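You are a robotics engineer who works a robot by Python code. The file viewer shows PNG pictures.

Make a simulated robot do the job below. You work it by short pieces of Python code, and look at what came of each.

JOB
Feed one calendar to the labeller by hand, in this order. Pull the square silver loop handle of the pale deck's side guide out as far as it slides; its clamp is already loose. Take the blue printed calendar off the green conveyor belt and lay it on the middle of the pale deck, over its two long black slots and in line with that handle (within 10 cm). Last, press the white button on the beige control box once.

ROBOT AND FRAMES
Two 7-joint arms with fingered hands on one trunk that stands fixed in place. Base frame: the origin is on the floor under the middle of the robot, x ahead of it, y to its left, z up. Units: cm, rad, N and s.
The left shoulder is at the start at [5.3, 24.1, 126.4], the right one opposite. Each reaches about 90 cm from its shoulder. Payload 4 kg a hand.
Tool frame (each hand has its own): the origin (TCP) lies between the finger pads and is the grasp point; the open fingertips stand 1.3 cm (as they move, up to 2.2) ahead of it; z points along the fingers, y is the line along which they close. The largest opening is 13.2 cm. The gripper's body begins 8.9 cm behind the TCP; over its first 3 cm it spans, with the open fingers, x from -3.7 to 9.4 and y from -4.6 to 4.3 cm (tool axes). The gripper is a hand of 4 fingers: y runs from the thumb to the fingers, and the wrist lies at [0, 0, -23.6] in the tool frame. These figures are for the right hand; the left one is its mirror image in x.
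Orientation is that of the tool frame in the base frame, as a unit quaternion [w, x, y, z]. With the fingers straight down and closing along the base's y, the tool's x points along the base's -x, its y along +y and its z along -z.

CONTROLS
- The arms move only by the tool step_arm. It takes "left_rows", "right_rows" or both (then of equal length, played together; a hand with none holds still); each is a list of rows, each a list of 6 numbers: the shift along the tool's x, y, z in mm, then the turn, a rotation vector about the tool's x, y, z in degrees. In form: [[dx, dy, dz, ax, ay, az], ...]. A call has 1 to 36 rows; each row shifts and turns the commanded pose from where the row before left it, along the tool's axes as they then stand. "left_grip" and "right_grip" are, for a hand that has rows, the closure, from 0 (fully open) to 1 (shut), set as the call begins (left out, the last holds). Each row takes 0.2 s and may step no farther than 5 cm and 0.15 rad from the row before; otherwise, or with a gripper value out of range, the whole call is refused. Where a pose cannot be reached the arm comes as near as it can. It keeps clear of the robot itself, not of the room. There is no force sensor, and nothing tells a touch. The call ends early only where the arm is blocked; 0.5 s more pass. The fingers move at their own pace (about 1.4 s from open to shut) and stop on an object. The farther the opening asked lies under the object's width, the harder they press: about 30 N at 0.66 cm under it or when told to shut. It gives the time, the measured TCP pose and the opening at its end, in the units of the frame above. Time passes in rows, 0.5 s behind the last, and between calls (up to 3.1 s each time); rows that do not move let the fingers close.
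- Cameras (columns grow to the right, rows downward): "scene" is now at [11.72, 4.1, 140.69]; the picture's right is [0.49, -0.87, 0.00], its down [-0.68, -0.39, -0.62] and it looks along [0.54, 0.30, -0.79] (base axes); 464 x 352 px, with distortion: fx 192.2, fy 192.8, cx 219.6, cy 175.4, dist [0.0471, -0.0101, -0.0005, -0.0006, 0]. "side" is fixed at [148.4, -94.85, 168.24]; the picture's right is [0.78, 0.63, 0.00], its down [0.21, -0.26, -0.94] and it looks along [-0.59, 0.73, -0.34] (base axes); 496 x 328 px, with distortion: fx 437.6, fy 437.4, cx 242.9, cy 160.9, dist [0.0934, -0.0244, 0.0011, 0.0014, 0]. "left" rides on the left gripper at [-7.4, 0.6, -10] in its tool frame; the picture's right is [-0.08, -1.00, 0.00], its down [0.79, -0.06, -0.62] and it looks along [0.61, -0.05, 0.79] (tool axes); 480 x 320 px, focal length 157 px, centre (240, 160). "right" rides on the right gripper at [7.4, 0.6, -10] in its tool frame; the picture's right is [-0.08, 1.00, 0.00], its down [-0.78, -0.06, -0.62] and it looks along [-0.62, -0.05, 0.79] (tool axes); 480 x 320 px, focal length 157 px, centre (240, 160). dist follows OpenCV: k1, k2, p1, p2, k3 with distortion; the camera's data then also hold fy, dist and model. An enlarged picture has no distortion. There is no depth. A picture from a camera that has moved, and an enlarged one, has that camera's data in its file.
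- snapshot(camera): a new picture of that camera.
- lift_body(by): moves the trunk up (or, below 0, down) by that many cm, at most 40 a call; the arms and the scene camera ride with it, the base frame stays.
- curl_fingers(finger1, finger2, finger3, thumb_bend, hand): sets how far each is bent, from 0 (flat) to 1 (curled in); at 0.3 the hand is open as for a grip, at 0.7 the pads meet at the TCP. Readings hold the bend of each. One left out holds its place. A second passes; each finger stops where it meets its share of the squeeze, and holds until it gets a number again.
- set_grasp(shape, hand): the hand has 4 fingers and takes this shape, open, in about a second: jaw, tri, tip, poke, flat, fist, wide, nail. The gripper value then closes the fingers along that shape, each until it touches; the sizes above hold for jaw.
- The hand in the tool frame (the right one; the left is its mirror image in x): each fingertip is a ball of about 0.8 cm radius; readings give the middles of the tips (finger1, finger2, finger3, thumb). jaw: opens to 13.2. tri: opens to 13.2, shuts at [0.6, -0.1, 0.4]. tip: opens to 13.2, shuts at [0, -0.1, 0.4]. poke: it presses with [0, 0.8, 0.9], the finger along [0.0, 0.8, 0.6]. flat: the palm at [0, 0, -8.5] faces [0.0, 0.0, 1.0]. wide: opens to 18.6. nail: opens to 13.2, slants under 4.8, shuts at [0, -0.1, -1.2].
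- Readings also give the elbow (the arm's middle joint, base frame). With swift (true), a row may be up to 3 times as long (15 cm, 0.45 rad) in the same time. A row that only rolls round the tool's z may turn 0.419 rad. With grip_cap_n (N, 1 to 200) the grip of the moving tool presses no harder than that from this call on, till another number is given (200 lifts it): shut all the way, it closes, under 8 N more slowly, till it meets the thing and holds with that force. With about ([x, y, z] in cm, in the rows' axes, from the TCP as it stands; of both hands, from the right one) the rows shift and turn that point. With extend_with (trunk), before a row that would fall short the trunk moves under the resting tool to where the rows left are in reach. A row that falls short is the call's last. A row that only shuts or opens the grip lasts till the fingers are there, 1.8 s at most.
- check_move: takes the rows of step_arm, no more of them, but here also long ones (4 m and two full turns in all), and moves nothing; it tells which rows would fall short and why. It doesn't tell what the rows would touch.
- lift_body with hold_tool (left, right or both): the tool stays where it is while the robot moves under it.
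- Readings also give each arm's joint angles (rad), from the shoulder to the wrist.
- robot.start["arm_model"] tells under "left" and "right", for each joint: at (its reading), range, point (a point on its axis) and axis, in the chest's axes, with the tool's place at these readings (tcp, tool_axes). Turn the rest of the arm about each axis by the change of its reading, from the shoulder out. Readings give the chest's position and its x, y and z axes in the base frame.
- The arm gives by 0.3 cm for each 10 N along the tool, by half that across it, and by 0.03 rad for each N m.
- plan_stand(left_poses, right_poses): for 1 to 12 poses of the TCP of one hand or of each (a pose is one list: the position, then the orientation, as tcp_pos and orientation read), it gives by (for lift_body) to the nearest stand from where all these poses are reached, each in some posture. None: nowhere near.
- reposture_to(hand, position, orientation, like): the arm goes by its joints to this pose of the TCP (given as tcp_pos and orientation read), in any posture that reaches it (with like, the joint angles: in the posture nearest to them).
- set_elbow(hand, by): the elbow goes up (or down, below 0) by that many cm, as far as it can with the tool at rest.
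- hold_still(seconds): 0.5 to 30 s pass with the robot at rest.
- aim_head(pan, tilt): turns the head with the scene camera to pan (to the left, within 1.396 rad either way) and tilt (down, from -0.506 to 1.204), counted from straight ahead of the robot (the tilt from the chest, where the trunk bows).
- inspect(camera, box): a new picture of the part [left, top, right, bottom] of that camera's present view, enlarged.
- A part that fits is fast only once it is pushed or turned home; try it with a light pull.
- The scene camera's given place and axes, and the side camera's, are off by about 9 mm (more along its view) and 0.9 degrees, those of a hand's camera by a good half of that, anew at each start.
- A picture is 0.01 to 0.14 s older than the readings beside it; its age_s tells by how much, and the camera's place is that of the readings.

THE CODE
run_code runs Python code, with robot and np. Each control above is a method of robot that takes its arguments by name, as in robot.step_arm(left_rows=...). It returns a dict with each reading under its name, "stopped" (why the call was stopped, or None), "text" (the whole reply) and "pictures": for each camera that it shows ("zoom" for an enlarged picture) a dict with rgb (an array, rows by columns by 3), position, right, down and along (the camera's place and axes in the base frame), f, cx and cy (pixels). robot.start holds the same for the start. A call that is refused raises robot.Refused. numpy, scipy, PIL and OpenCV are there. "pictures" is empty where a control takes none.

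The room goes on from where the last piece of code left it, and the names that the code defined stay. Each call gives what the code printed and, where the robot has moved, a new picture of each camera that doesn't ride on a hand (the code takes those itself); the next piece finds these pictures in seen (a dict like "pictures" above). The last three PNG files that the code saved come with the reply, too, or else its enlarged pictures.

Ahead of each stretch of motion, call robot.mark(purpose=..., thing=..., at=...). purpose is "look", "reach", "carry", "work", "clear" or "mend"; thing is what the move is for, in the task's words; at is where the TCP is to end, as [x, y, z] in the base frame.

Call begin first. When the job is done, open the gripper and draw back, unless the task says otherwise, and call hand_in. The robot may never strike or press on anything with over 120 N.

Request:
begin()

```text
The code runs in /workdir/runs/start0.
time_s: 0.0
left_tcp_pos: [41.99, 46.1, 131.99]
left_orientation: [0.001, -0.001, 1.0, 0.0]
left_opening: 13.19
left_shape: jaw
left_bend: [0.3, 0.3, 0.3, 0.3]
left_fingertips: [[-2.27, 7.34, 0.46], [0.0, 7.48, 0.45], [2.29, 7.47, 0.49], [0.03, -7.63, 0.33]]
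left_joint angles: [2.737, -0.126, -0.895, 1.531, 0.401, -1.442, 0.682]
left_elbow: [20.9, 22.58, 157.23]
right_tcp_pos: [38.51, 6.02, 142.01]
right_orientation: [0.0, 0.001, 1.0, 0.0]
right_opening: 13.21
right_shape: jaw
right_bend: [0.3, 0.3, 0.3, 0.3]
right_fingertips: [[2.27, 7.37, 0.45], [-0.07, 7.35, 0.5], [-2.32, 7.43, 0.52], [0.0, -7.52, 0.4]]
right_joint angles: [2.702, -0.061, 1.133, 1.098, -0.391, -1.772, -0.555]
right_elbow: [21.25, -19.26, 156.2]
trunk travel left (down, up): [-27.5, 7.6]
chest position: [3.35, 0.03, 126.31]
chest axes: [[0.9999, 0.0002, -0.0131], [-0.0002, 1.0, 0.0], [0.0131, 0.0, 0.9999]]
head pan, tilt: [0.515, 0.904]
at 0 s; pictures: scene, side
```

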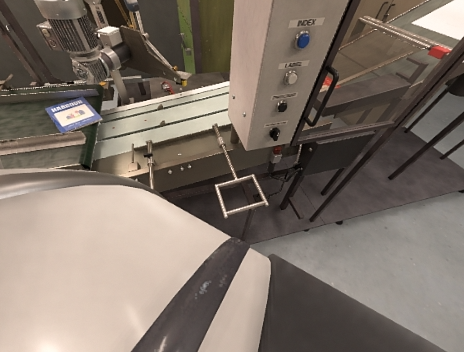

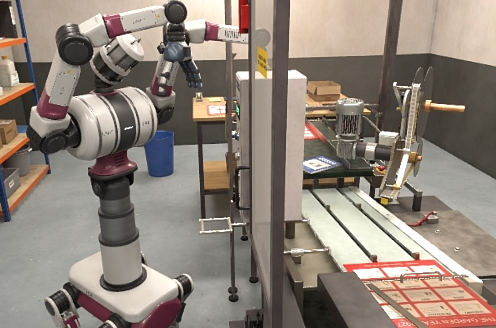

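```python
import json, os
print(robot.start.keys())
print(robot.start['text'])
print(json.dumps(robot.start['arm_model'], default=str))
for k,v in robot.start['pictures'].items():
    print(k,{a:(b if a!='rgb' else b.shape) for a,b in v.items()})
from PIL import Image
def save(p,name,scale=1):
    im=Image.fromarray(p['rgb'])
    if scale!=1: im=im.resize((int(im.width*scale),int(im.height*scale)),Image.LANCZOS)
    im.save(name)
l=robot.snapshot(camera='left'); r=robot.snapshot(camera='right')
print(l['text'])
save(l['pictures']['left'],'l0.png',2); save(r['pictures']['right'],'r0.png',2)
save(robot.start['pictures']['scene'],'s0.png',2.5)
```

```text
dict_keys(['stopped', 'text', 'time_s', 'left_tcp_pos', 'left_orientation', 'left_opening', 'left_shape', 'left_bend', 'left_fingertips', 'left_joint angles', 'left_elbow', 'right_tcp_pos', 'right_orientation', 'right_opening', 'right_shape', 'right_bend', 'right_fingertips', 'right_joint angles', 'right_elbow', 'trunk travel left (down, up)', 'chest position', 'chest axes', 'head pan, tilt', 'pictures', 'arm_model'])
time_s: 0.0
left_tcp_pos: [41.99, 46.1, 131.99]
left_orientation: [0.001, -0.001, 1.0, 0.0]
left_opening: 13.19
left_shape: jaw
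left_bend: [0.3, 0.3, 0.3, 0.3]
left_fingertips: [[-2.27, 7.34, 0.46], [0.0, 7.48, 0.45], [2.29, 7.47, 0.49], [0.03, -7.63, 0.33]]
left_joint angles: [2.737, -0.126, -0.895, 1.531, 0.401, -1.442, 0.682]
left_elbow: [20.9, 22.58, 157.23]
right_tcp_pos: [38.51, 6.02, 142.01]
right_orientation: [0.0, 0.001, 1.0, 0.0]
right_opening: 13.21
right_shape: jaw
right_bend: [0.3, 0.3, 0.3, 0.3]
right_fingertips: [[2.27, 7.37, 0.45], [-0.07, 7.35, 0.5], [-2.32, 7.43, 0.52], [0.0, -7.52, 0.4]]
right_joint angles: [2.702, -0.061, 1.133, 1.098, -0.391, -1.772, -0.555]
right_elbow: [21.25, -19.26, 156.2]
trunk travel left (down, up): [-27.5, 7.6]
chest position: [3.35, 0.03, 126.31]
chest axes: [[0.9999, 0.0002, -0.0131], [-0.0002, 1.0, 0.0], [0.0131, 0.0, 0.9999]]
head pan, tilt: [0.515, 0.904]
{"left": {"at": [2.73685, -0.12497, -0.89605, 1.53135, 0.4023, -1.44147, 0.68295], "range": [[-1.15192, 2.96706], [-0.40143, 2.56563], [-2.56563, 2.56563], [0.03491, 2.51327], [-2.86234, 2.86234], [-2.00713, 2.00713], [-3.00197, 3.00197]], "point": [[2.0, 17.02, 0.0], [2.0, 24.12, 0.0], [6.02, 22.83, 9.39], [17.27, 22.19, 30.82], [24.75, 29.52, 32.4], [38.27, 46.09, 29.8], [38.34, 46.09, 24.3]], "axis": [[0.0, -1.0, 0.0], [-0.9192, 0.0, 0.3938], [-0.3907, 0.1247, -0.912], [-0.6871, 0.6199, 0.3791], [-0.6275, -0.7692, 0.1204], [0.7756, -0.6311, 0.0104], [-0.0135, -0.0001, 0.9999]], "slides": [false, false, false, false, false, false, false], "tcp": [38.59, 46.1, 6.17], "tool_axes": [[-0.9999, 0.0, -0.0135], [0.0, 1.0, 0.0001], [0.0135, 0.0001, -0.9999]]}, "right": {"at": [2.70194, -0.06074, 1.13324, 1.09764, -0.39078, -1.77151, -0.55554], "range": [[-1.15192, 2.96706], [-0.40143, 2.56563], [-2.56563, 2.56563], [0.03491, 2.51327], [-2.86234, 2.86234], [-2.00713, 2.00713], [-3.00197, 3.00197]], "point":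 [[2.0, -17.02, 0.0], [2.0, -24.12, 0.0], [6.37, -23.49, 9.3], [17.67, -19.28, 30.3], [23.54, -11.93, 35.16], [34.61, 6.0, 39.61], [34.69, 6.0, 34.11]], "axis": [[0.0, -1.0, 0.0], [0.9049, 0.0, -0.4256], [0.4248, 0.0608, 0.9032], [-0.8306, 0.423, 0.3622], [0.5141, 0.8324, 0.2068], [0.8495, -0.5275, 0.0113], [0.0136, 0.0004, -0.9999]], "slides": [false, false, false, false, false, false, false], "tcp": [34.93, 6.01, 15.98], "tool_axes": [[-0.9999, 0.0, -0.0136], [0.0, 1.0, 0.0004], [0.0136, 0.0004, -0.9999]]}}
scene {'position': array([ 11.72,   4.1 , 140.69]), 'right': array([ 0.4929, -0.8701,  0.    ]), 'down': array([-0.6841, -0.3876, -0.6179]), 'along': array([ 0.5377,  0.3046, -0.7862]), 'f': 192.2, 'cx': 219.6, 'cy': 175.4, 'fy': 192.8, 'dist': array([ 0.0471, -0.0101, -0.0005, -0.0006,  0.    ]), 'model': 'radial', 'age_s': 0.046, 'rgb': (352, 464, 3)}
right {'position': array([ 31.03,   6.54, 151.9 ]), 'right': array([0.0763, 0.9971, 0.0013]), 'down': array([ 0.7835, -0.0608,  0.6184]), 'along': array([ 0.6167, -0.046 , -0.7859]), 'f': 156.6, 'cx': 240.0, 'cy': 160.0, 'age_s': 0.049, 'rgb': (320, 480, 3)}
left {'position': array([ 49.27,  46.81, 142.15]), 'right': array([ 0.077 , -0.997 , -0.0021]), 'down': array([-0.785 , -0.062 ,  0.6165]), 'along': array([-0.6147, -0.0458, -0.7875]), 'f': 156.6, 'cx': 240.0, 'cy': 160.0, 'age_s': 0.023, 'rgb': (320, 480, 3)}
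side {'position': array([148.4 , -94.85, 168.24]), 'right': array([0.7794, 0.6266, 0.    ]), 'down': array([ 0.2124, -0.2642, -0.9408]), 'along': array([-0.5895,  0.7333, -0.3389]), 'f': 437.6, 'cx': 242.9, 'cy': 160.9, 'fy': 437.4, 'dist': array([ 0.0934, -0.0244,  0.0011,  0.0014,  0.    ]), 'model': 'radial', 'age_s': 0.105, 'rgb': (328, 496, 3)}
taken
at 0 s; pictures: l0.png, r0.png, s0.png
```

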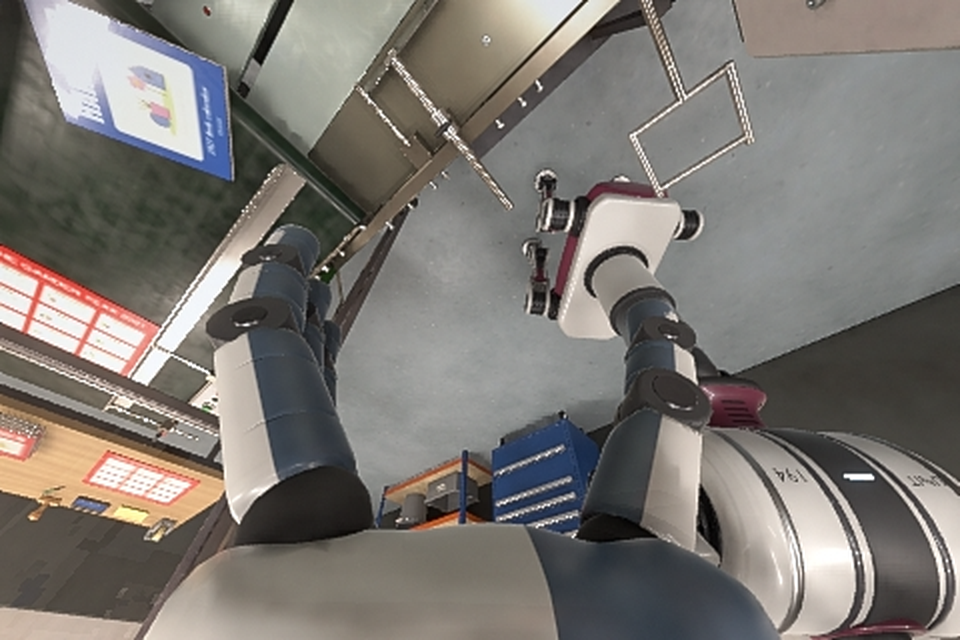

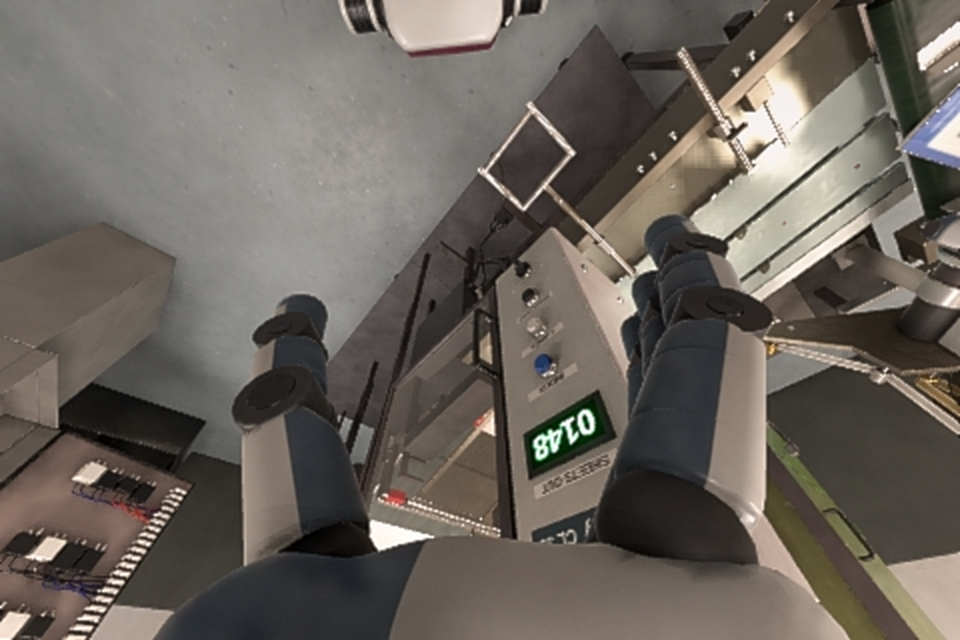

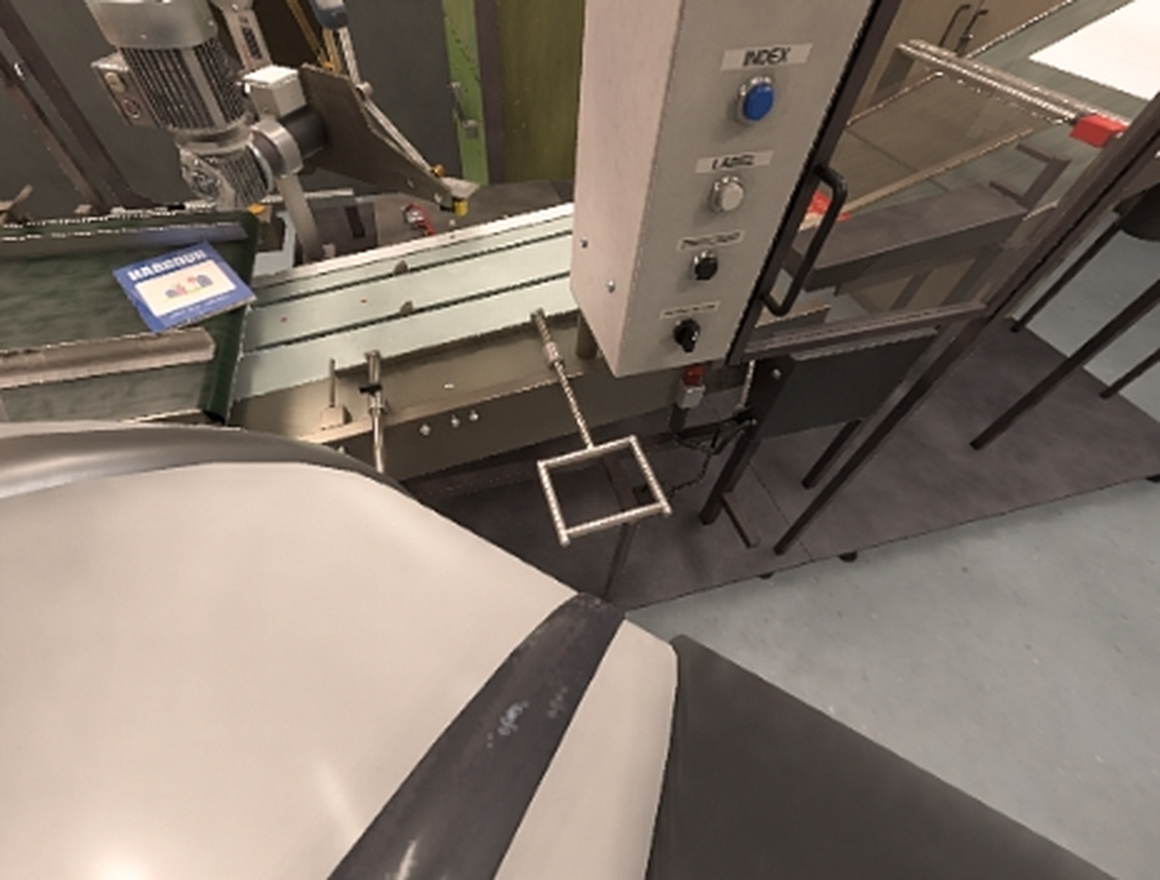

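```python
Z={}
def zoom(cam,box,name):
    z=robot.inspect(camera=cam,box=box)
    p=z['pictures']['zoom']; Z[name]=p
    save(p,name+'.png')
    print(name,p['rgb'].shape,p['f'],p['cx'],p['cy'])
    return p
zoom('scene',[195,110,285,225],'s_handle')
zoom('side',[185,195,335,275],'d_handle')
zoom('right',[225,35,335,145],'r_handle')
```

```text
s_handle (354, 464, 3) 597.2 169.0 201.2
d_handle (324, 496, 3) 1452.8 191.9 -82.5
r_handle (320, 480, 3) 455.7 123.6 363.6
at 0 s; pictures: s_handle.png, d_handle.png, r_handle.png
```

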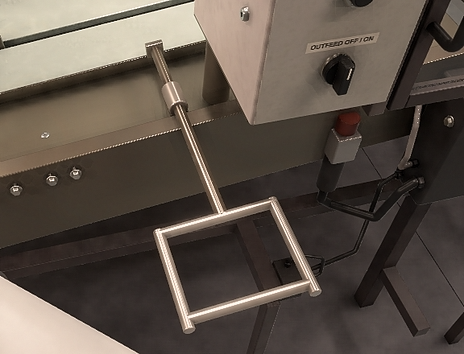

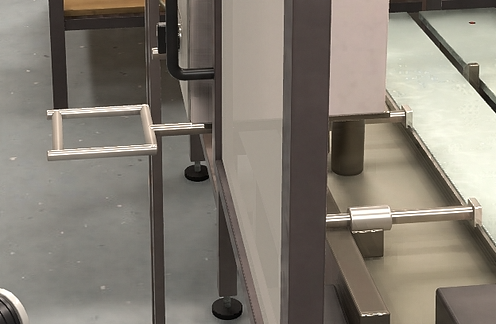

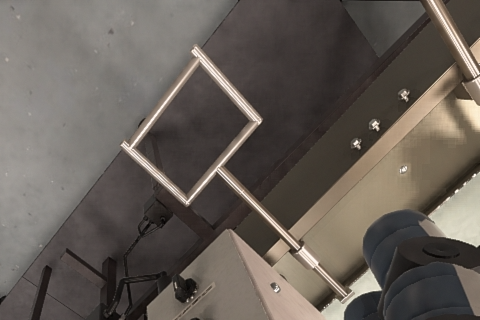

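```python
zoom('left',[295,0,395,110],'l_handle')
zoom('scene',[35,80,125,150],'s_cal')
zoom('left',[0,0,150,100],'l_cal')
```

```text
l_handle (320, 480, 3) 455.7 -65.5 465.5
s_cal (354, 464, 3) 990.6 930.1 479.9
l_cal (320, 480, 3) 501.3 768.0 512.0
at 0 s; pictures: l_handle.png, s_cal.png, l_cal.png
```

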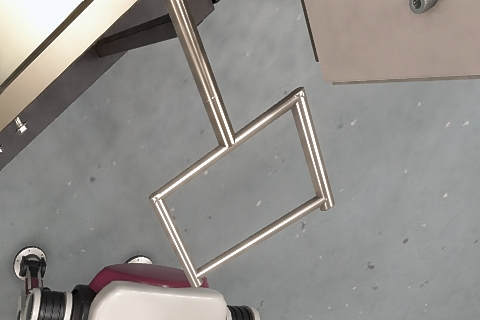

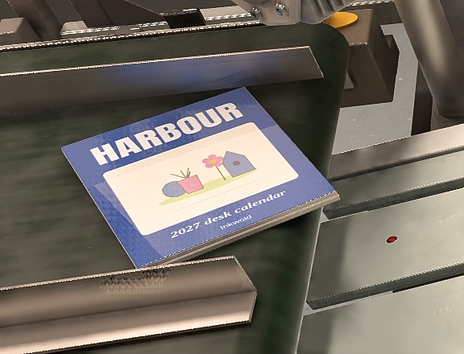

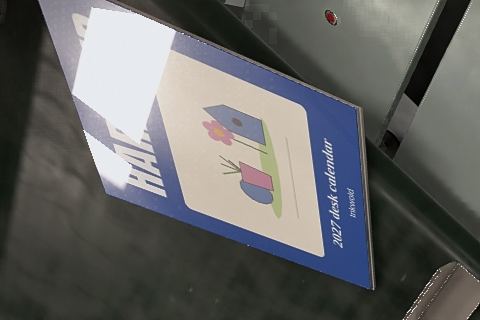

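```python
zoom('side',[285,140,365,195],'d_cal')
zoom('scene',[255,10,335,150],'s_box')
zoom('right',[230,115,320,205],'r_box')
```

```text
d_cal (324, 496, 3) 2585.5 -233.8 123.2
s_box (354, 464, 3) 504.0 37.6 419.8
r_box (320, 480, 3) 557.0 115.6 160.0
at 0 s; pictures: d_cal.png, s_box.png, r_box.png
```

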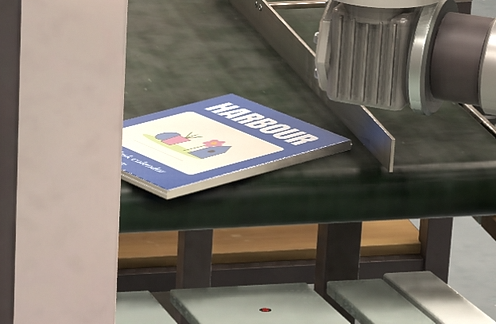

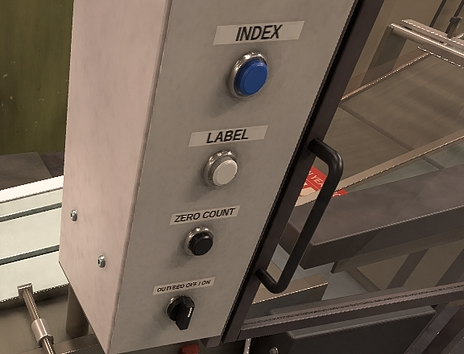

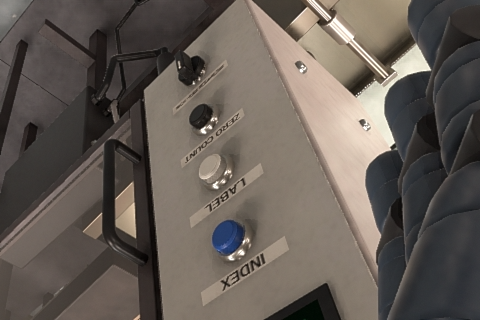

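```python
import cv2
from scipy.spatial.transform import Rotation as Rot
np.set_printoptions(precision=2,suppress=True,linewidth=160)
def ray(p,uv):
    u,v=uv
    if 'dist' in p and p.get('dist') is not None and np.any(p['dist']):
        K=np.array([[p['f'],0,p['cx']],[0,p.get('fy',p['f']),p['cy']],[0,0,1]])
        x,y=cv2.undistortPoints(np.array([[[u,v]]],float),K,np.array(p['dist']))[0,0]
    else:
        x=(u-p['cx'])/p['f']; y=(v-p['cy'])/p.get('fy',p['f'])
    d=np.array(p['along'])+x*np.array(p['right'])+y*np.array(p['down'])
    return np.array(p['position'],float),d/np.linalg.norm(d)
def proj(p,X):
    d=np.array(X,float)-p['position']
    c=np.array([d@p['right'],d@p['down'],d@p['along']])
    if 'dist' in p and p.get('dist') is not None and np.any(p['dist']):
        K=np.array([[p['f'],0,p['cx']],[0,p.get('fy',p['f']),p['cy']],[0,0,1]])
        return cv2.projectPoints(c[None],np.zeros(3),np.zeros(3),K,np.array(p['dist']))[0][0,0]
    return np.array([p['cx']+p['f']*c[0]/c[2],p['cy']+p.get('fy',p['f'])*c[1]/c[2]])
def tri(obs):
    A=np.zeros((3,3));b=np.zeros(3);rs=[]
    for p,uv in obs:
        if isinstance(p,str): p=Z[p]
        o,d=ray(p,uv); M=np.eye(3)-np.outer(d,d); A+=M;b+=M@o; rs.append((o,M))
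    X=np.linalg.solve(A,b)
    return X,np.array([np.linalg.norm(M@(X-o)) for o,M in rs])
def onz(p,uv,z):
    if isinstance(p,str): p=Z[p]
    o,d=ray(p,uv); return o+d*(z-o[2])/d[2]
pts={
'H_farL':[('s_handle',(158,232)),('r_handle',(259,121)),('l_handle',(155,198)),('d_handle',(145,108))],
'H_farR':[('s_handle',(273,201)),('r_handle',(188,203)),('l_handle',(299,93)),('d_handle',(153,150))],
'H_nearL':[('s_handle',(186,319)),('r_handle',(199,54)),('l_handle',(196,276)),('d_handle',(56,113))],
'H_nearR':[('s_handle',(311,284)),('r_handle',(130,150)),('l_handle',(324,201)),('d_handle',(57,154))],
'H_T':[('s_handle',(221,217)),('r_handle',(220,168)),('l_handle',(228,146)),('d_handle',(149,128))],
'rod_end':[('s_handle',(154,45)),('r_handle',(347,296)),('d_handle',(408,117))],
'cal_BR':[('s_cal',(337,191)),('l_cal',(359,107)),('d_cal',(166,190))],
'cal_TR':[('s_cal',(244,87)),('d_cal',(351,139))],
'cal_TL':[('s_cal',(62,147)),('l_cal',(105,192)),('d_cal',(228,94))],
'cal_BL':[('s_cal',(137,268)),('l_cal',(371,290))],
'reddot':[('s_cal',(391,239)),('l_cal',(330,17)),('d_cal',(265,310))],
'white':[('s_box',(225,171)),('r_box',(210,167))],
'blue':[('s_box',(254,77)),('r_box',(227,236))],
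'black':[('s_box',(202,243)),('r_box',(201,116))],
'boxBL':[('s_handle',(250,124)),('r_handle',(231,229))],
'screw1':[('s_box',(101,262)),('r_box',(301,67))],
'screw2':[('s_box',(74,215)),('r_box',(365,125))],
}
P={}
for k,o in pts.items():
    X,e=tri(o); P[k]=X; print(k,X,e)
```

```text
H_farL [44.26 23.67 86.94] [0.22 0.69 0.71 1.23]
H_farR [53.5  14.33 88.36] [0.19 0.47 0.7  1.19]
H_nearL [36.69 15.97 86.91] [0.32 0.89 0.48 1.29]
H_nearR [45.68  6.86 88.46] [0.36 0.54 0.82 1.27]
H_T [49.19 18.62 87.84] [0.35 0.43 0.71 1.25]
rod_end [71.56 40.57 87.32] [0.23 0.93 0.76]
cal_BR [48.24 81.02 90.35] [0.59 1.26 1.01]
cal_TR [ 55.21 102.77  90.31] [0.05 0.05]
cal_TL [ 40.39 105.83  90.54] [0.9  1.23 0.81]
cal_BL [33.37 83.67 92.22] [0.53 0.53]
reddot [54.24 88.58 78.43] [0.57 1.26 0.98]
white [ 57.26  11.54 119.99] [0.02 0.02]
blue [ 57.33  11.56 126.95] [0.15 0.15]
black [ 57.5   11.75 112.91] [0.01 0.01]
boxBL [53.33 18.15 98.29] [0.15 0.15]
screw1 [ 56.02  21.17 108.43] [0.15 0.15]
screw2 [ 62.52  27.82 108.75] [0.1 0.1]
at 0 s; pictures: none, as the robot has not moved
```

```python
zoom('scene',[80,70,170,170],'s_deckL')
zoom('scene',[150,70,250,170],'s_deckR')
zoom('side',[280,170,460,300],'d_deck')
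```

```text
s_deckL (354, 464, 3) 693.8 566.5 373.2
s_deckR (354, 464, 3) 692.7 301.8 373.4
d_deck (324, 496, 3) 1101.3 -65.3 -22.2
at 0 s; pictures: s_deckL.png, s_deckR.png, d_deck.png
```

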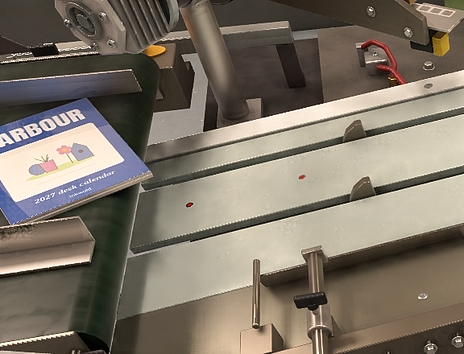

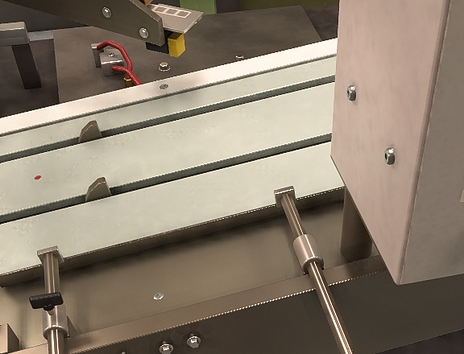

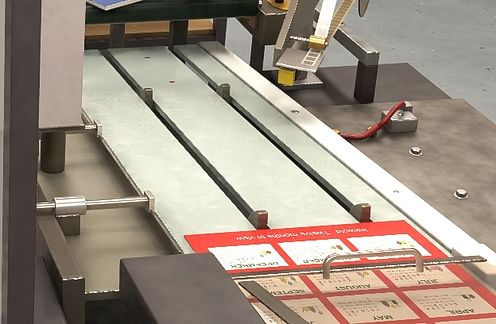

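```python
zoom('left',[90,0,270,150],'l_deck')
zoom('right',[330,0,480,150],'r_deck')
p=zoom('side',[280,60,460,200],'d_belt')
```

```text
l_deck (320, 480, 3) 334.2 368.0 341.3
r_deck (320, 480, 3) 334.2 -32.0 341.3
d_belt (324, 496, 3) 1017.4 -41.7 233.4
at 0 s; pictures: l_deck.png, r_deck.png, d_belt.png
```

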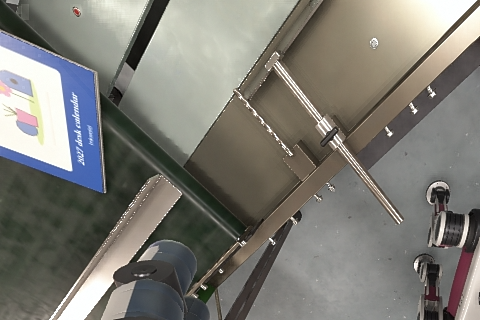

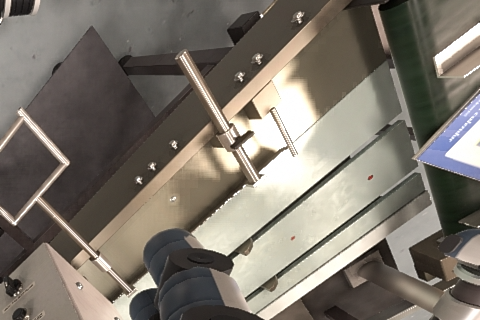

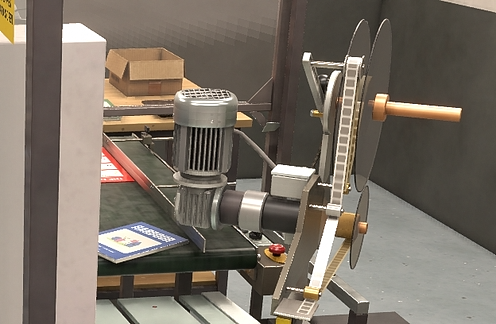

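```python
from scipy.optimize import least_squares
pts.update({
'reddot':[('s_cal',(391,239)),('l_cal',(330,17)),('d_cal',(265,310)),('r_deck',(370,177))],
'reddot2':[('s_deckL',(301,177)),('r_deck',(293,238)),('d_deck',(171,82))],
'tscrew':[('s_deckR',(158,296)),('l_deck',(374,43)),('r_handle',(404,169))],
'b1':[('s_handle',(15,191)),('r_handle',(404,94)),('l_deck',(389,133))],
'b2':[('s_handle',(51,181)),('r_handle',(374,124)),('l_deck',(414,111))],
'b3':[('s_handle',(76,175)),('r_handle',(356,143)),('l_deck',(432,93))],
'rod2end':[('r_deck',(181,53)),('l_deck',(401,222))],
'dog1':[('s_deckR',(103,178)),('d_deck',(148,89))],
'dog2':[('s_deckR',(95,121)),('d_deck',(225,85))],
'farscrew':[('s_deckR',(163,86)),('d_deck',(295,111))],
'nut1':[('s_deckR',(165,66)),('d_deck',(415,150))],
'cal_BR':[('s_cal',(337,191)),('l_cal',(359,107)),('d_cal',(166,190)),('r_deck',(416,157))],
})
del pts['nut1']
CAM={'s':0,'d':1,'l':2,'r':3}
def corr(p,e):
    R=np.array([p['right'],p['down'],p['along']]).T
    R2=R@Rot.from_rotvec(e[3:]).as_matrix()
    q=dict(p); q['position']=p['position']+R@e[:3]; q['right'],q['down'],q['along']=R2.T
    return q
def BA(pts,level=(),verbose=True,extra=None):
    names=list(pts)
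    X0=np.array([tri(pts[k])[0] for k in names])
    sig=np.array([[.5,.5,.8,.009,.009,.009]]*2+[[.3,.3,.45,.005,.005,.005]]*2)
    def res(x):
        E=x[:24].reshape(4,6); X=x[24:].reshape(-1,3); r=[(E/sig).ravel()]
        C={}
        for i,k in enumerate(names):
            for n,uv in pts[k]:
                if n not in C: C[n]=corr(Z[n],E[CAM[n[0]]])
                s=max(1.2,Z[n]['f']/700)
                r.append((proj(C[n],X[i])-uv)/s)
        for grp,s in level:
            z=np.array([X[names.index(k),2] for k in grp]); r.append((z-z.mean())/s)
        if extra: r.append(extra(dict(zip(names,X)),E))
        return np.concatenate(r)
    s=least_squares(res,np.r_[np.zeros(24),X0.ravel()],loss='soft_l1',x_scale='jac')
    E=s.x[:24].reshape(4,6); X=dict(zip(names,s.x[24:].reshape(-1,3)))
    if verbose:
        print(s.cost); print(np.c_[E[:,:3],np.degrees(E[:,3:])])
        for k in names:
            print(k,X[k],[ (n,np.round(proj(corr(Z[n],E[CAM[n[0]]]),X[k])-uv,1).tolist()) for n,uv in pts[k]])
    return E,X
level=[(['H_farL','H_farR','H_nearL','H_nearR','H_T'],0.1),(['cal_BR','cal_TR','cal_TL','cal_BL'],0.15),(['reddot','reddot2'],0.1),(['b1','b2','b3'],0.1)]
E,P=BA(pts,level)
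```

```text
44.348016146595484
[[-0.02  0.17  0.87  0.26  0.21 -0.39]
 [ 0.1   0.15  0.18  0.24 -0.57  0.42]
 [ 0.06  0.01 -0.36 -0.14 -0.02 -0.11]
 [ 0.01 -0.05 -0.27  0.08  0.01  0.96]]
H_farL [43.81 23.38 88.1 ] [('s_handle', [-0.2, -0.9]), ('r_handle', [0.4, 0.1]), ('l_handle', [1.9, 0.8]), ('d_handle', [0.3, -3.5])]
H_farR [53.07 14.16 88.81] [('s_handle', [0.4, 0.8]), ('r_handle', [-0.8, 0.2]), ('l_handle', [-1.6, -0.4]), ('d_handle', [0.7, 1.6])]
H_nearL [36.17 15.77 88.29] [('s_handle', [0.0, -0.1]), ('r_handle', [1.0, 1.2]), ('l_handle', [1.0, 5.4]), ('d_handle', [-0.4, -5.1])]
H_nearR [45.32  6.78 88.81] [('s_handle', [-0.1, 0.7]), ('r_handle', [-0.5, -1.6]), ('l_handle', [-0.4, -3.3]), ('d_handle', [0.9, 2.1])]
H_T [48.74 18.39 88.51] [('s_handle', [-0.3, -1.5]), ('r_handle', [-1.3, -1.2]), ('l_handle', [-0.1, -0.1]), ('d_handle', [0.2, 0.8])]
rod_end [70.59 39.71 88.41] [('s_handle', [-0.2, 0.6]), ('r_handle', [-0.0, 0.6]), ('d_handle', [0.1, -0.7])]
cal_BR [47.57 79.4  91.37] [('s_cal', [-0.5, -0.3]), ('l_cal', [0.0, 0.1]), ('d_cal', [-2.8, -1.6]), ('r_deck', [-0.4, 1.1])]
cal_TR [54.07 99.33 91.38] [('s_cal', [0.0, -0.7]), ('d_cal', [-2.6, 0.3])]
cal_TL [ 39.94 103.67  91.54] [('s_cal', [0.3, 1.5]), ('l_cal', [-0.2, 0.0]), ('d_cal', [1.4, -1.6])]
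cal_BL [33.48 84.02 91.52] [('s_cal', [0.3, 0.7]), ('l_cal', [-0.4, 0.1])]
reddot [53.47 86.53 79.99] [('s_cal', [0.1, -1.6]), ('l_cal', [0.6, -0.3]), ('d_cal', [-2.9, -4.4]), ('r_deck', [1.1, -0.2])]
white [ 57.65  11.71 119.55] [('s_box', [0.7, 0.2]), ('r_box', [0.6, -0.1])]
blue [ 57.98  11.77 126.41] [('s_box', [-0.4, -0.1]), ('r_box', [-0.4, 0.1])]
black [ 57.67  11.92 112.64] [('s_box', [0.1, 0.0]), ('r_box', [0.1, -0.0])]
boxBL [53.4  18.32 98.29] [('s_handle', [-0.2, -0.1]), ('r_handle', [-0.3, 0.0])]
screw1 [ 56.45  21.46 107.96] [('s_box', [0.4, 0.1]), ('r_box', [0.3, -0.0])]
screw2 [ 63.41  28.33 108.01] [('s_box', [0.1, 0.0]), ('r_box', [0.1, -0.0])]
reddot2 [65.06 77.07 80.16] [('s_deckL', [-0.1, 1.8]), ('r_deck', [0.2, -0.2]), ('d_deck', [5.5, 4.2])]
tscrew [53.22 46.46 82.73] [('s_deckR', [-0.3, 0.1]), ('l_deck', [0.1, 0.0]), ('r_handle', [-0.1, 0.3])]
b1 [43.2  43.18 83.77] [('s_handle', [0.0, -1.9]), ('r_handle', [0.3, -0.0]), ('l_deck', [1.0, 0.9])]
b2 [46.37 40.07 83.84] [('s_handle', [0.3, 0.2]), ('r_handle', [0.3, -0.7]), ('l_deck', [0.0, -0.7])]
b3 [48.62 38.   83.87] [('s_handle', [-0.3, 0.5]), ('r_handle', [-0.9, -0.2]), ('l_deck', [-0.8, -0.6])]
rod2end [30.71 39.93 85.31] [('r_deck', [-0.2, 0.3]), ('l_deck', [-0.3, 0.5])]
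dog1 [65.78 64.51 84.5 ] [('s_deckR', [-0.0, -0.0]), ('d_deck', [-0.0, 0.0])]
dog2 [75.68 74.22 84.49] [('s_deckR', [-0.0, -0.1]), ('d_deck', [-0.1, 0.2])]
farscrew [89.12 72.37 83.96] [('s_deckR', [-0.2, -0.7]), ('d_deck', [-0.6, 1.8])]
at 0 s; pictures: none, as the robot has not moved
```

```python
E,P=BA(pts,[(['cal_BR','cal_TR','cal_TL','cal_BL'],0.3)])
```

```text
15.652545536442489
[[ 0.13  0.26  0.81  0.16  0.27 -0.75]
 [-0.06 -0.    0.2   0.06 -0.49  0.53]
 [-0.06 -0.02 -0.31 -0.01  0.14 -0.1 ]
 [-0.03 -0.01 -0.16 -0.   -0.01  0.61]]
H_farL [43.98 23.25 87.37] [('s_handle', [-0.4, 0.4]), ('r_handle', [0.1, -0.1]), ('l_handle', [0.5, -0.4]), ('d_handle', [0.4, -0.5])]
H_farR [53.21 13.99 88.76] [('s_handle', [0.3, -0.3]), ('r_handle', [-0.6, 0.3]), ('l_handle', [-0.4, 0.2]), ('d_handle', [0.4, -0.2])]
H_nearL [36.5  15.56 87.38] [('s_handle', [0.5, 0.5]), ('r_handle', [0.7, 2.7]), ('l_handle', [-0.3, 1.8]), ('d_handle', [0.2, 0.2])]
H_nearR [45.34  6.57 88.86] [('s_handle', [-0.7, 0.0]), ('r_handle', [-0.3, -2.6]), ('l_handle', [0.6, -1.3]), ('d_handle', [-0.5, -0.5])]
H_T [48.9  18.22 88.19] [('s_handle', [-0.4, -1.7]), ('r_handle', [-1.2, -1.3]), ('l_handle', [0.0, -0.1]), ('d_handle', [-0.1, 1.0])]
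rod_end [70.73 39.69 88.01] [('s_handle', [-0.1, 0.7]), ('r_handle', [-0.1, 0.5]), ('d_handle', [0.3, -1.0])]
cal_BR [47.6  79.88 90.49] [('s_cal', [-0.4, 0.1]), ('l_cal', [-0.1, 0.1]), ('d_cal', [-1.8, -0.3]), ('r_deck', [-0.2, 1.5])]
cal_TR [ 54.08 100.06  90.43] [('s_cal', [-0.0, -0.4]), ('d_cal', [-1.5, 0.9])]
cal_TL [ 39.84 104.39  90.65] [('s_cal', [-0.0, 0.3]), ('l_cal', [0.1, -0.1]), ('d_cal', [1.7, -1.9])]
cal_BL [33.34 84.44 90.71] [('s_cal', [0.1, 0.3]), ('l_cal', [-0.2, 0.0])]
reddot [53.61 87.33 78.65] [('s_cal', [0.2, 0.2]), ('l_cal', [0.2, -0.1]), ('d_cal', [0.5, 0.3]), ('r_deck', [0.8, 0.0])]
white [ 57.78  11.66 119.46] [('s_box', [0.6, 0.2]), ('r_box', [0.6, -0.1])]
blue [ 58.07  11.75 126.36] [('s_box', [-0.4, -0.1]), ('r_box', [-0.3, 0.1])]
black [ 57.83  11.84 112.51] [('s_box', [0.1, 0.0]), ('r_box', [0.1, -0.0])]
boxBL [53.57 18.2  98.01] [('s_handle', [-0.2, -0.1]), ('r_handle', [-0.3, 0.0])]
screw1 [ 56.59  21.39 107.75] [('s_box', [0.5, 0.2]), ('r_box', [0.4, -0.1])]
screw2 [ 63.53  28.31 107.78] [('s_box', [0.2, 0.1]), ('r_box', [0.1, -0.0])]
reddot2 [64.52 76.24 80.52] [('s_deckL', [0.5, -0.1]), ('r_deck', [0.4, -0.5]), ('d_deck', [0.1, 0.1])]
tscrew [53.37 46.47 82.12] [('s_deckR', [-0.1, 0.1]), ('l_deck', [-0.1, 0.2]), ('r_handle', [-0.1, 0.5])]
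b1 [43.32 43.29 82.71] [('s_handle', [0.1, -0.2]), ('r_handle', [-0.2, -0.2]), ('l_deck', [-0.2, 0.0])]
b2 [46.46 39.97 83.38] [('s_handle', [0.4, 0.0]), ('r_handle', [0.4, -0.6]), ('l_deck', [0.2, -0.4])]
b3 [48.69 37.85 83.59] [('s_handle', [-0.2, -0.3]), ('r_handle', [-0.6, -0.1]), ('l_deck', [-0.2, 0.1])]
rod2end [30.71 39.81 84.7 ] [('r_deck', [-0.1, 0.2]), ('l_deck', [-0.2, 0.3])]
dog1 [65.87 64.66 83.89] [('s_deckR', [0.0, 0.0]), ('d_deck', [0.0, -0.1])]
dog2 [75.77 74.46 83.84] [('s_deckR', [-0.0, -0.0]), ('d_deck', [-0.0, 0.0])]
farscrew [89.24 72.6  83.37] [('s_deckR', [-0.2, -0.6]), ('d_deck', [-0.5, 1.3])]
at 0 s; pictures: none, as the robot has not moved
```

```python
th=np.radians(44.8); Uv=np.array([np.cos(th),np.sin(th),0]); Wv=np.array([np.sin(th),-np.cos(th),0]); Zv=np.array([0,0,1.])
def M(X): X=np.array(X,float); return np.array([X@Uv,X@Wv,X[2]])
def B(u,w,z): return u*Uv+w*Wv+z*Zv
def C(n): return corr(Z[n],E[CAM[n[0]]])
for k in P: print(k,M(P[k]))
p=zoom('side',[140,15,220,105],'d_hands')
zoom('scene',[70,100,110,140],'s_corner')
zoom('left',[85,15,165,95],'l_corner')
for n in ['d_hands','s_corner','l_corner']: save(Z[n],n+'.png',2)
```

```text
H_farL [47.59 14.5  87.37]
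H_farR [47.61 27.57 88.76]
H_nearL [36.87 14.68 87.38]
H_nearR [36.81 27.28 88.86]
H_T [47.53 21.53 88.19]
rod_end [78.16 21.68 88.01]
cal_BR [ 90.07 -23.14  90.49]
cal_TR [108.88 -32.89  90.43]
cal_TL [101.83 -46.    90.65]
cal_BL [ 83.16 -36.42  90.71]
reddot [ 99.57 -24.19  78.65]
white [ 49.21  32.44 119.46]
blue [ 49.48  32.58 126.36]
black [ 49.38  32.35 112.51]
boxBL [50.84 24.84 98.01]
screw1 [ 55.23  24.7  107.75]
screw2 [ 65.03  24.68 107.78]
reddot2 [99.5  -8.63 80.52]
tscrew [70.62  4.63 82.12]
b1 [61.24 -0.19 82.71]
b2 [61.13  4.37 83.38]
b3 [61.22  7.44 83.59]
rod2end [49.84 -6.61 84.7 ]
dog1 [92.3   0.54 83.89]
dog2 [106.23   0.55  83.84]
farscrew [114.47  11.37  83.37]
d_hands (324, 496, 3) 1593.2 475.7 526.7
s_corner (354, 464, 3) 1734.6 1373.9 663.9
l_corner (320, 480, 3) 626.6 700.0 580.0
at 0 s; pictures: d_hands.png, s_corner.png, l_corner.png
```

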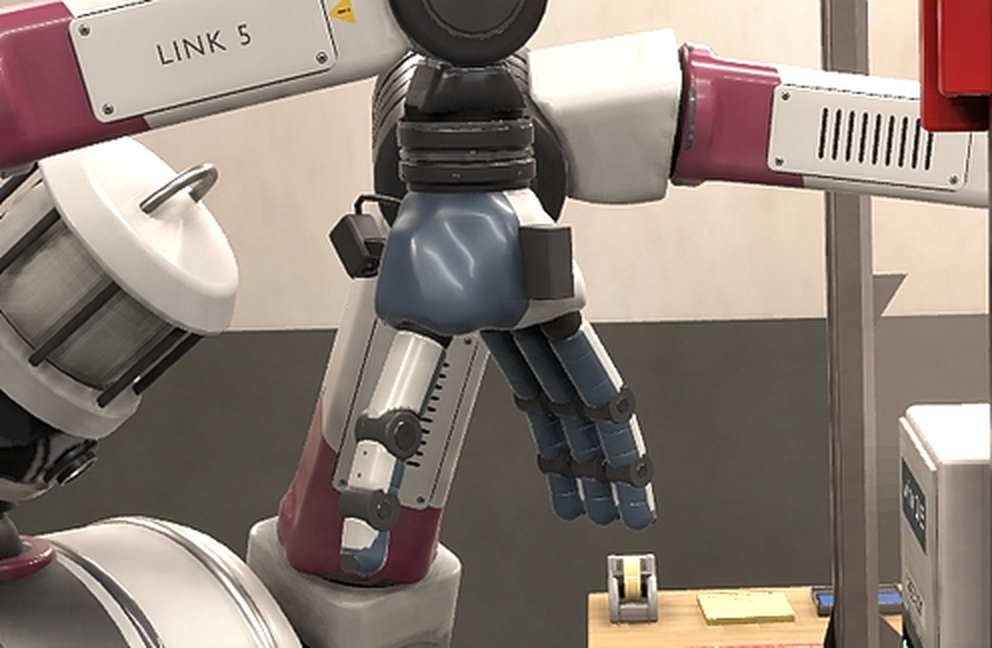

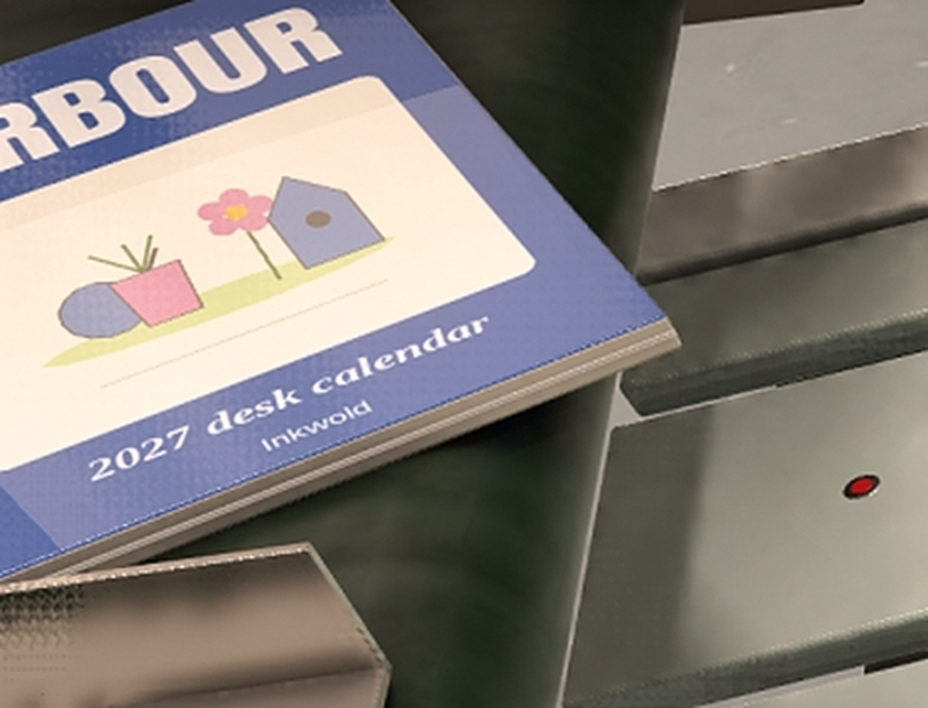

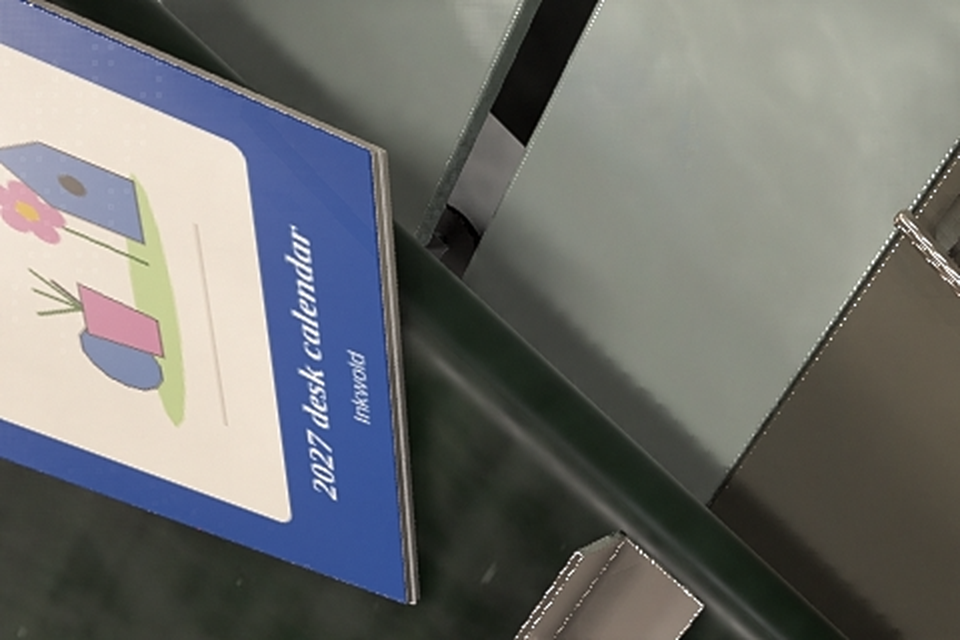

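```python
sil=[('s_corner',(684/2,10/2)),('s_corner',(640/2,270/2)),('s_corner',(615/2,400/2)),('s_corner',(560/2,690/2)),('s_cal',(297,354)),
('l_corner',(175/2,10/2)),('l_corner',(470/2,285/2)),('l_corner',(712/2,508/2)),('l_corner',(830/2,620/2)),
('d_cal',(120,233)),('d_cal',(300,223)),('d_cal',(490,213)),('r_deck',(388,50)),('r_deck',(408,120)),('r_deck',(436,215))]
for n,uv in sil:
    o,d=ray(C(n),uv); o=M(o); d=M(d)
    t=(87-o[2])/d[2]; print(n,o+t*d,d)
def rres(x):
    w0,z0,r,yaw=x; out=[]
    a=np.array([np.cos(yaw),np.sin(yaw),0])
    for n,uv in sil:
        o,d=ray(C(n),uv); o=M(o); d=M(d)
        nn=np.cross(a,d); nn/=np.linalg.norm(nn)
        out.append(abs((o-np.array([90,w0,z0]))@nn)-r)
    out.append((z0+r-89.4)*1.0)
    return np.array(out)
s=least_squares(rres,[-28,86,3,0]); print(s.x,s.fun)
# thickness
for n,a,b in [('s_corner',(667/2,317/2),(681/2,346/2)),('d_cal',(166,190),(167,199)),('l_corner',(371/2,150/2),(387/2,151/2))]:
    X=onz(C(n),a,90.5)
    for t in (0.8,1.0,1.2): print(n,t,proj(C(n),X-[0,0,t]),b)
# near rail
for nm,o in {'rail_top':[('s_cal',(234,256)),('l_corner',(582/2,551/2))],'rail_c':[('s_cal',(255,291)),('l_corner',(623/2,533/2))],'rail_n':[('s_cal',(250,321)),('l_corner',(703/2,606/2))],
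  'farrail':[('s_cal',(309,46)),('d_cal',(392,138))],'farrail_b':[('s_cal',(323,77)),('d_cal',(391,171))],
  'pin_top':[('s_deckL',(256,262)),('l_deck',(237,92)),('r_deck',(295,153))],'pin_b':[('s_deckL',(256,326)),('l_deck',(291,154)),('r_deck',(273,110))],
  'clamp':[('s_deckL',(311,299)),('l_deck',(329,136)),('r_deck',(241,141))],
  'peel':[('s_deckR',(176,45)),('d_deck',(286,77))]}.items():
    X,e=tri([(C(n),uv) for n,uv in o]); print(nm,M(X),e)
```

```text
s_corner [110.24 -26.18  87.  ] [ 0.85 -0.27 -0.45]
s_corner [ 97.88 -26.08  87.  ] [ 0.81 -0.3  -0.5 ]
s_corner [ 92.41 -26.1   87.  ] [ 0.8  -0.31 -0.52]
s_corner [ 81.56 -26.13  87.  ] [ 0.75 -0.34 -0.57]
s_cal [ 75.05 -25.99  87.  ] [ 0.72 -0.36 -0.6 ]
l_corner [ 97.35 -26.24  87.  ] [ 0.43 -0.41 -0.81]
l_corner [ 87.67 -26.22  87.  ] [ 0.3  -0.43 -0.85]
l_corner [ 78.01 -26.11  87.  ] [ 0.16 -0.44 -0.88]
l_corner [ 72.5  -26.16  87.  ] [ 0.07 -0.45 -0.89]
d_cal [ 86.4  -22.79  87.  ] [ 0.22 -0.9  -0.38]
d_cal [101.73 -23.03  87.  ] [ 0.29 -0.88 -0.37]
d_cal [118.12 -23.17  87.  ] [ 0.35 -0.86 -0.36]
r_deck [ 72.15 -25.9   87.  ] [ 0.5  -0.48 -0.72]
r_deck [ 85.46 -25.83  87.  ] [ 0.6  -0.44 -0.67]
r_deck [109.14 -25.81  87.  ] [ 0.73 -0.38 -0.57]
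[-28.67  87.1    2.3   -0.  ] [-0.07 -0.   -0.03 -0.08  0.03 -0.06 -0.06  0.02 -0.04  0.06 -0.03 -0.07  0.04  0.12  0.18 -0.  ]
s_corner 0.8 [341.31 172.71] (340.5, 173.0)
s_corner 1.0 [343.24 176.29] (340.5, 173.0)
s_corner 1.2 [345.17 179.85] (340.5, 173.0)
d_cal 0.8 [165.68 198.73] (167, 199)
d_cal 1.0 [165.58 200.99] (167, 199)
d_cal 1.2 [165.48 203.24] (167, 199)
l_corner 0.8 [193.5   75.15] (193.5, 75.5)
l_corner 1.0 [195.44  75.2 ] (193.5, 75.5)
l_corner 1.2 [197.36  75.25] (193.5, 75.5)
rail_top [ 79.14 -27.79  93.34] [0.01 0.01]
rail_c [ 79.19 -27.97  90.07] [0.02 0.02]
rail_n [ 75.79 -27.91  90.1 ] [0.06 0.06]
farrail [110.32 -26.48  92.81] [0.07 0.07]
farrail_b [110.51 -26.66  89.74] [0.09 0.09]
pin_top [ 78.98 -13.39  83.91] [0.05 0.03 0.07]
pin_b [ 68.99 -13.43  83.65] [0.07 0.05 0.08]
clamp [66.98 -6.5  87.92] [0.05 0.13 0.12]
peel [111.13  13.88  91.14] [0.14 0.14]
at 0 s; pictures: none, as the robot has not moved
```

```python
def q_of(R):
    x,y,z,w=Rot.from_matrix(R).as_quat(); return [w,x,y,z]
def R_of(q): return Rot.from_quat([q[1],q[2],q[3],q[0]]).as_matrix()
def pose(p,R): return [float(a) for a in list(p)+q_of(R)]
def Rside(az,pitch,roll=0):
    # az: heading of the fingers in the base frame (deg); pitch down; y up (fingers on top, thumb below) at roll 0
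    a=np.radians(az);p=np.radians(pitch)
    z=np.array([np.cos(a)*np.cos(p),np.sin(a)*np.cos(p),-np.sin(p)])
    x=np.array([-np.sin(a),np.cos(a),0]); y=np.cross(z,x)
    return np.c_[x,y,z]@Rot.from_rotvec([0,0,np.radians(roll)]).as_matrix()
def ps(**k):
    r=robot.plan_stand(**k); return r['text']
g=B(91.5,-25.5,90.1)
for az in (60,75,90,105,120,135):
    print('grasp',az,ps(left_poses=[pose(g,Rside(az,20))]))
for az in (30,45,60):
    print('place',az,ps(left_poses=[pose(B(91.5,25,86),Rside(az,25))]))
    print('place',az,ps(left_poses=[pose(B(90,15,86),Rside(az,25))]))
for pit in (90,70,50):
    print('top',pit,ps(left_poses=[pose(B(93,-33,90.5),Rside(72,pit,90))]), ps(left_poses=[pose(B(96,20,85),Rside(45,pit,90))]))
```

```text
grasp 60 by: -10.0
grasp 75 by: -10.0
grasp 90 by: -20.0
grasp 105 by: -20.0
grasp 120 by: -20.0
grasp 135 by: None
place 30 by: -20.0
place 30 by: -20.0
place 45 by: -20.0
place 45 by: -20.0
place 60 by: -20.0
place 60 by: -20.0
top 90 by: None by: None
top 70 by: -20.0 by: None
top 50 by: -20.0 by: -20.0
at 0 s; pictures: scene, side
```

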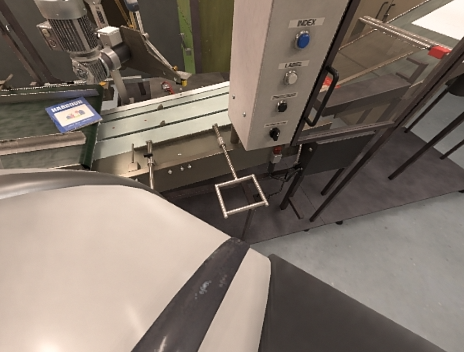

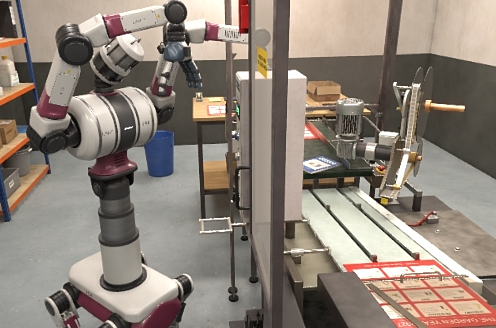

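```python
import time
t0=time.time()
for zw in (126,110,95,80):
    row=[]
    for xw in (66,70,74,78,82,86,90,94,98):
        r=robot.plan_stand(left_poses=[pose([xw+23.6,24.1,zw],Rside(0,0,90))])
        row.append(r['text'].replace('by: ',''))
    print(zw,row,time.time()-t0)
```

```text
126 ['-20.0', '-20.0', '-20.0', 'None', 'None', 'None', 'None', 'None', 'None'] 1.218005895614624
110 ['-20.0', '-20.0', '-20.0', '-20.0', 'None', 'None', 'None', 'None', 'None'] 2.2461211681365967
95 ['-20.0', '-20.0', '-20.0', 'None', 'None', 'None', 'None', 'None', 'None'] 3.272390604019165
80 ['-20.0', '-20.0', 'None', 'None', 'None', 'None', 'None', 'None', 'None'] 4.357835531234741
at 0 s; pictures: scene, side
```

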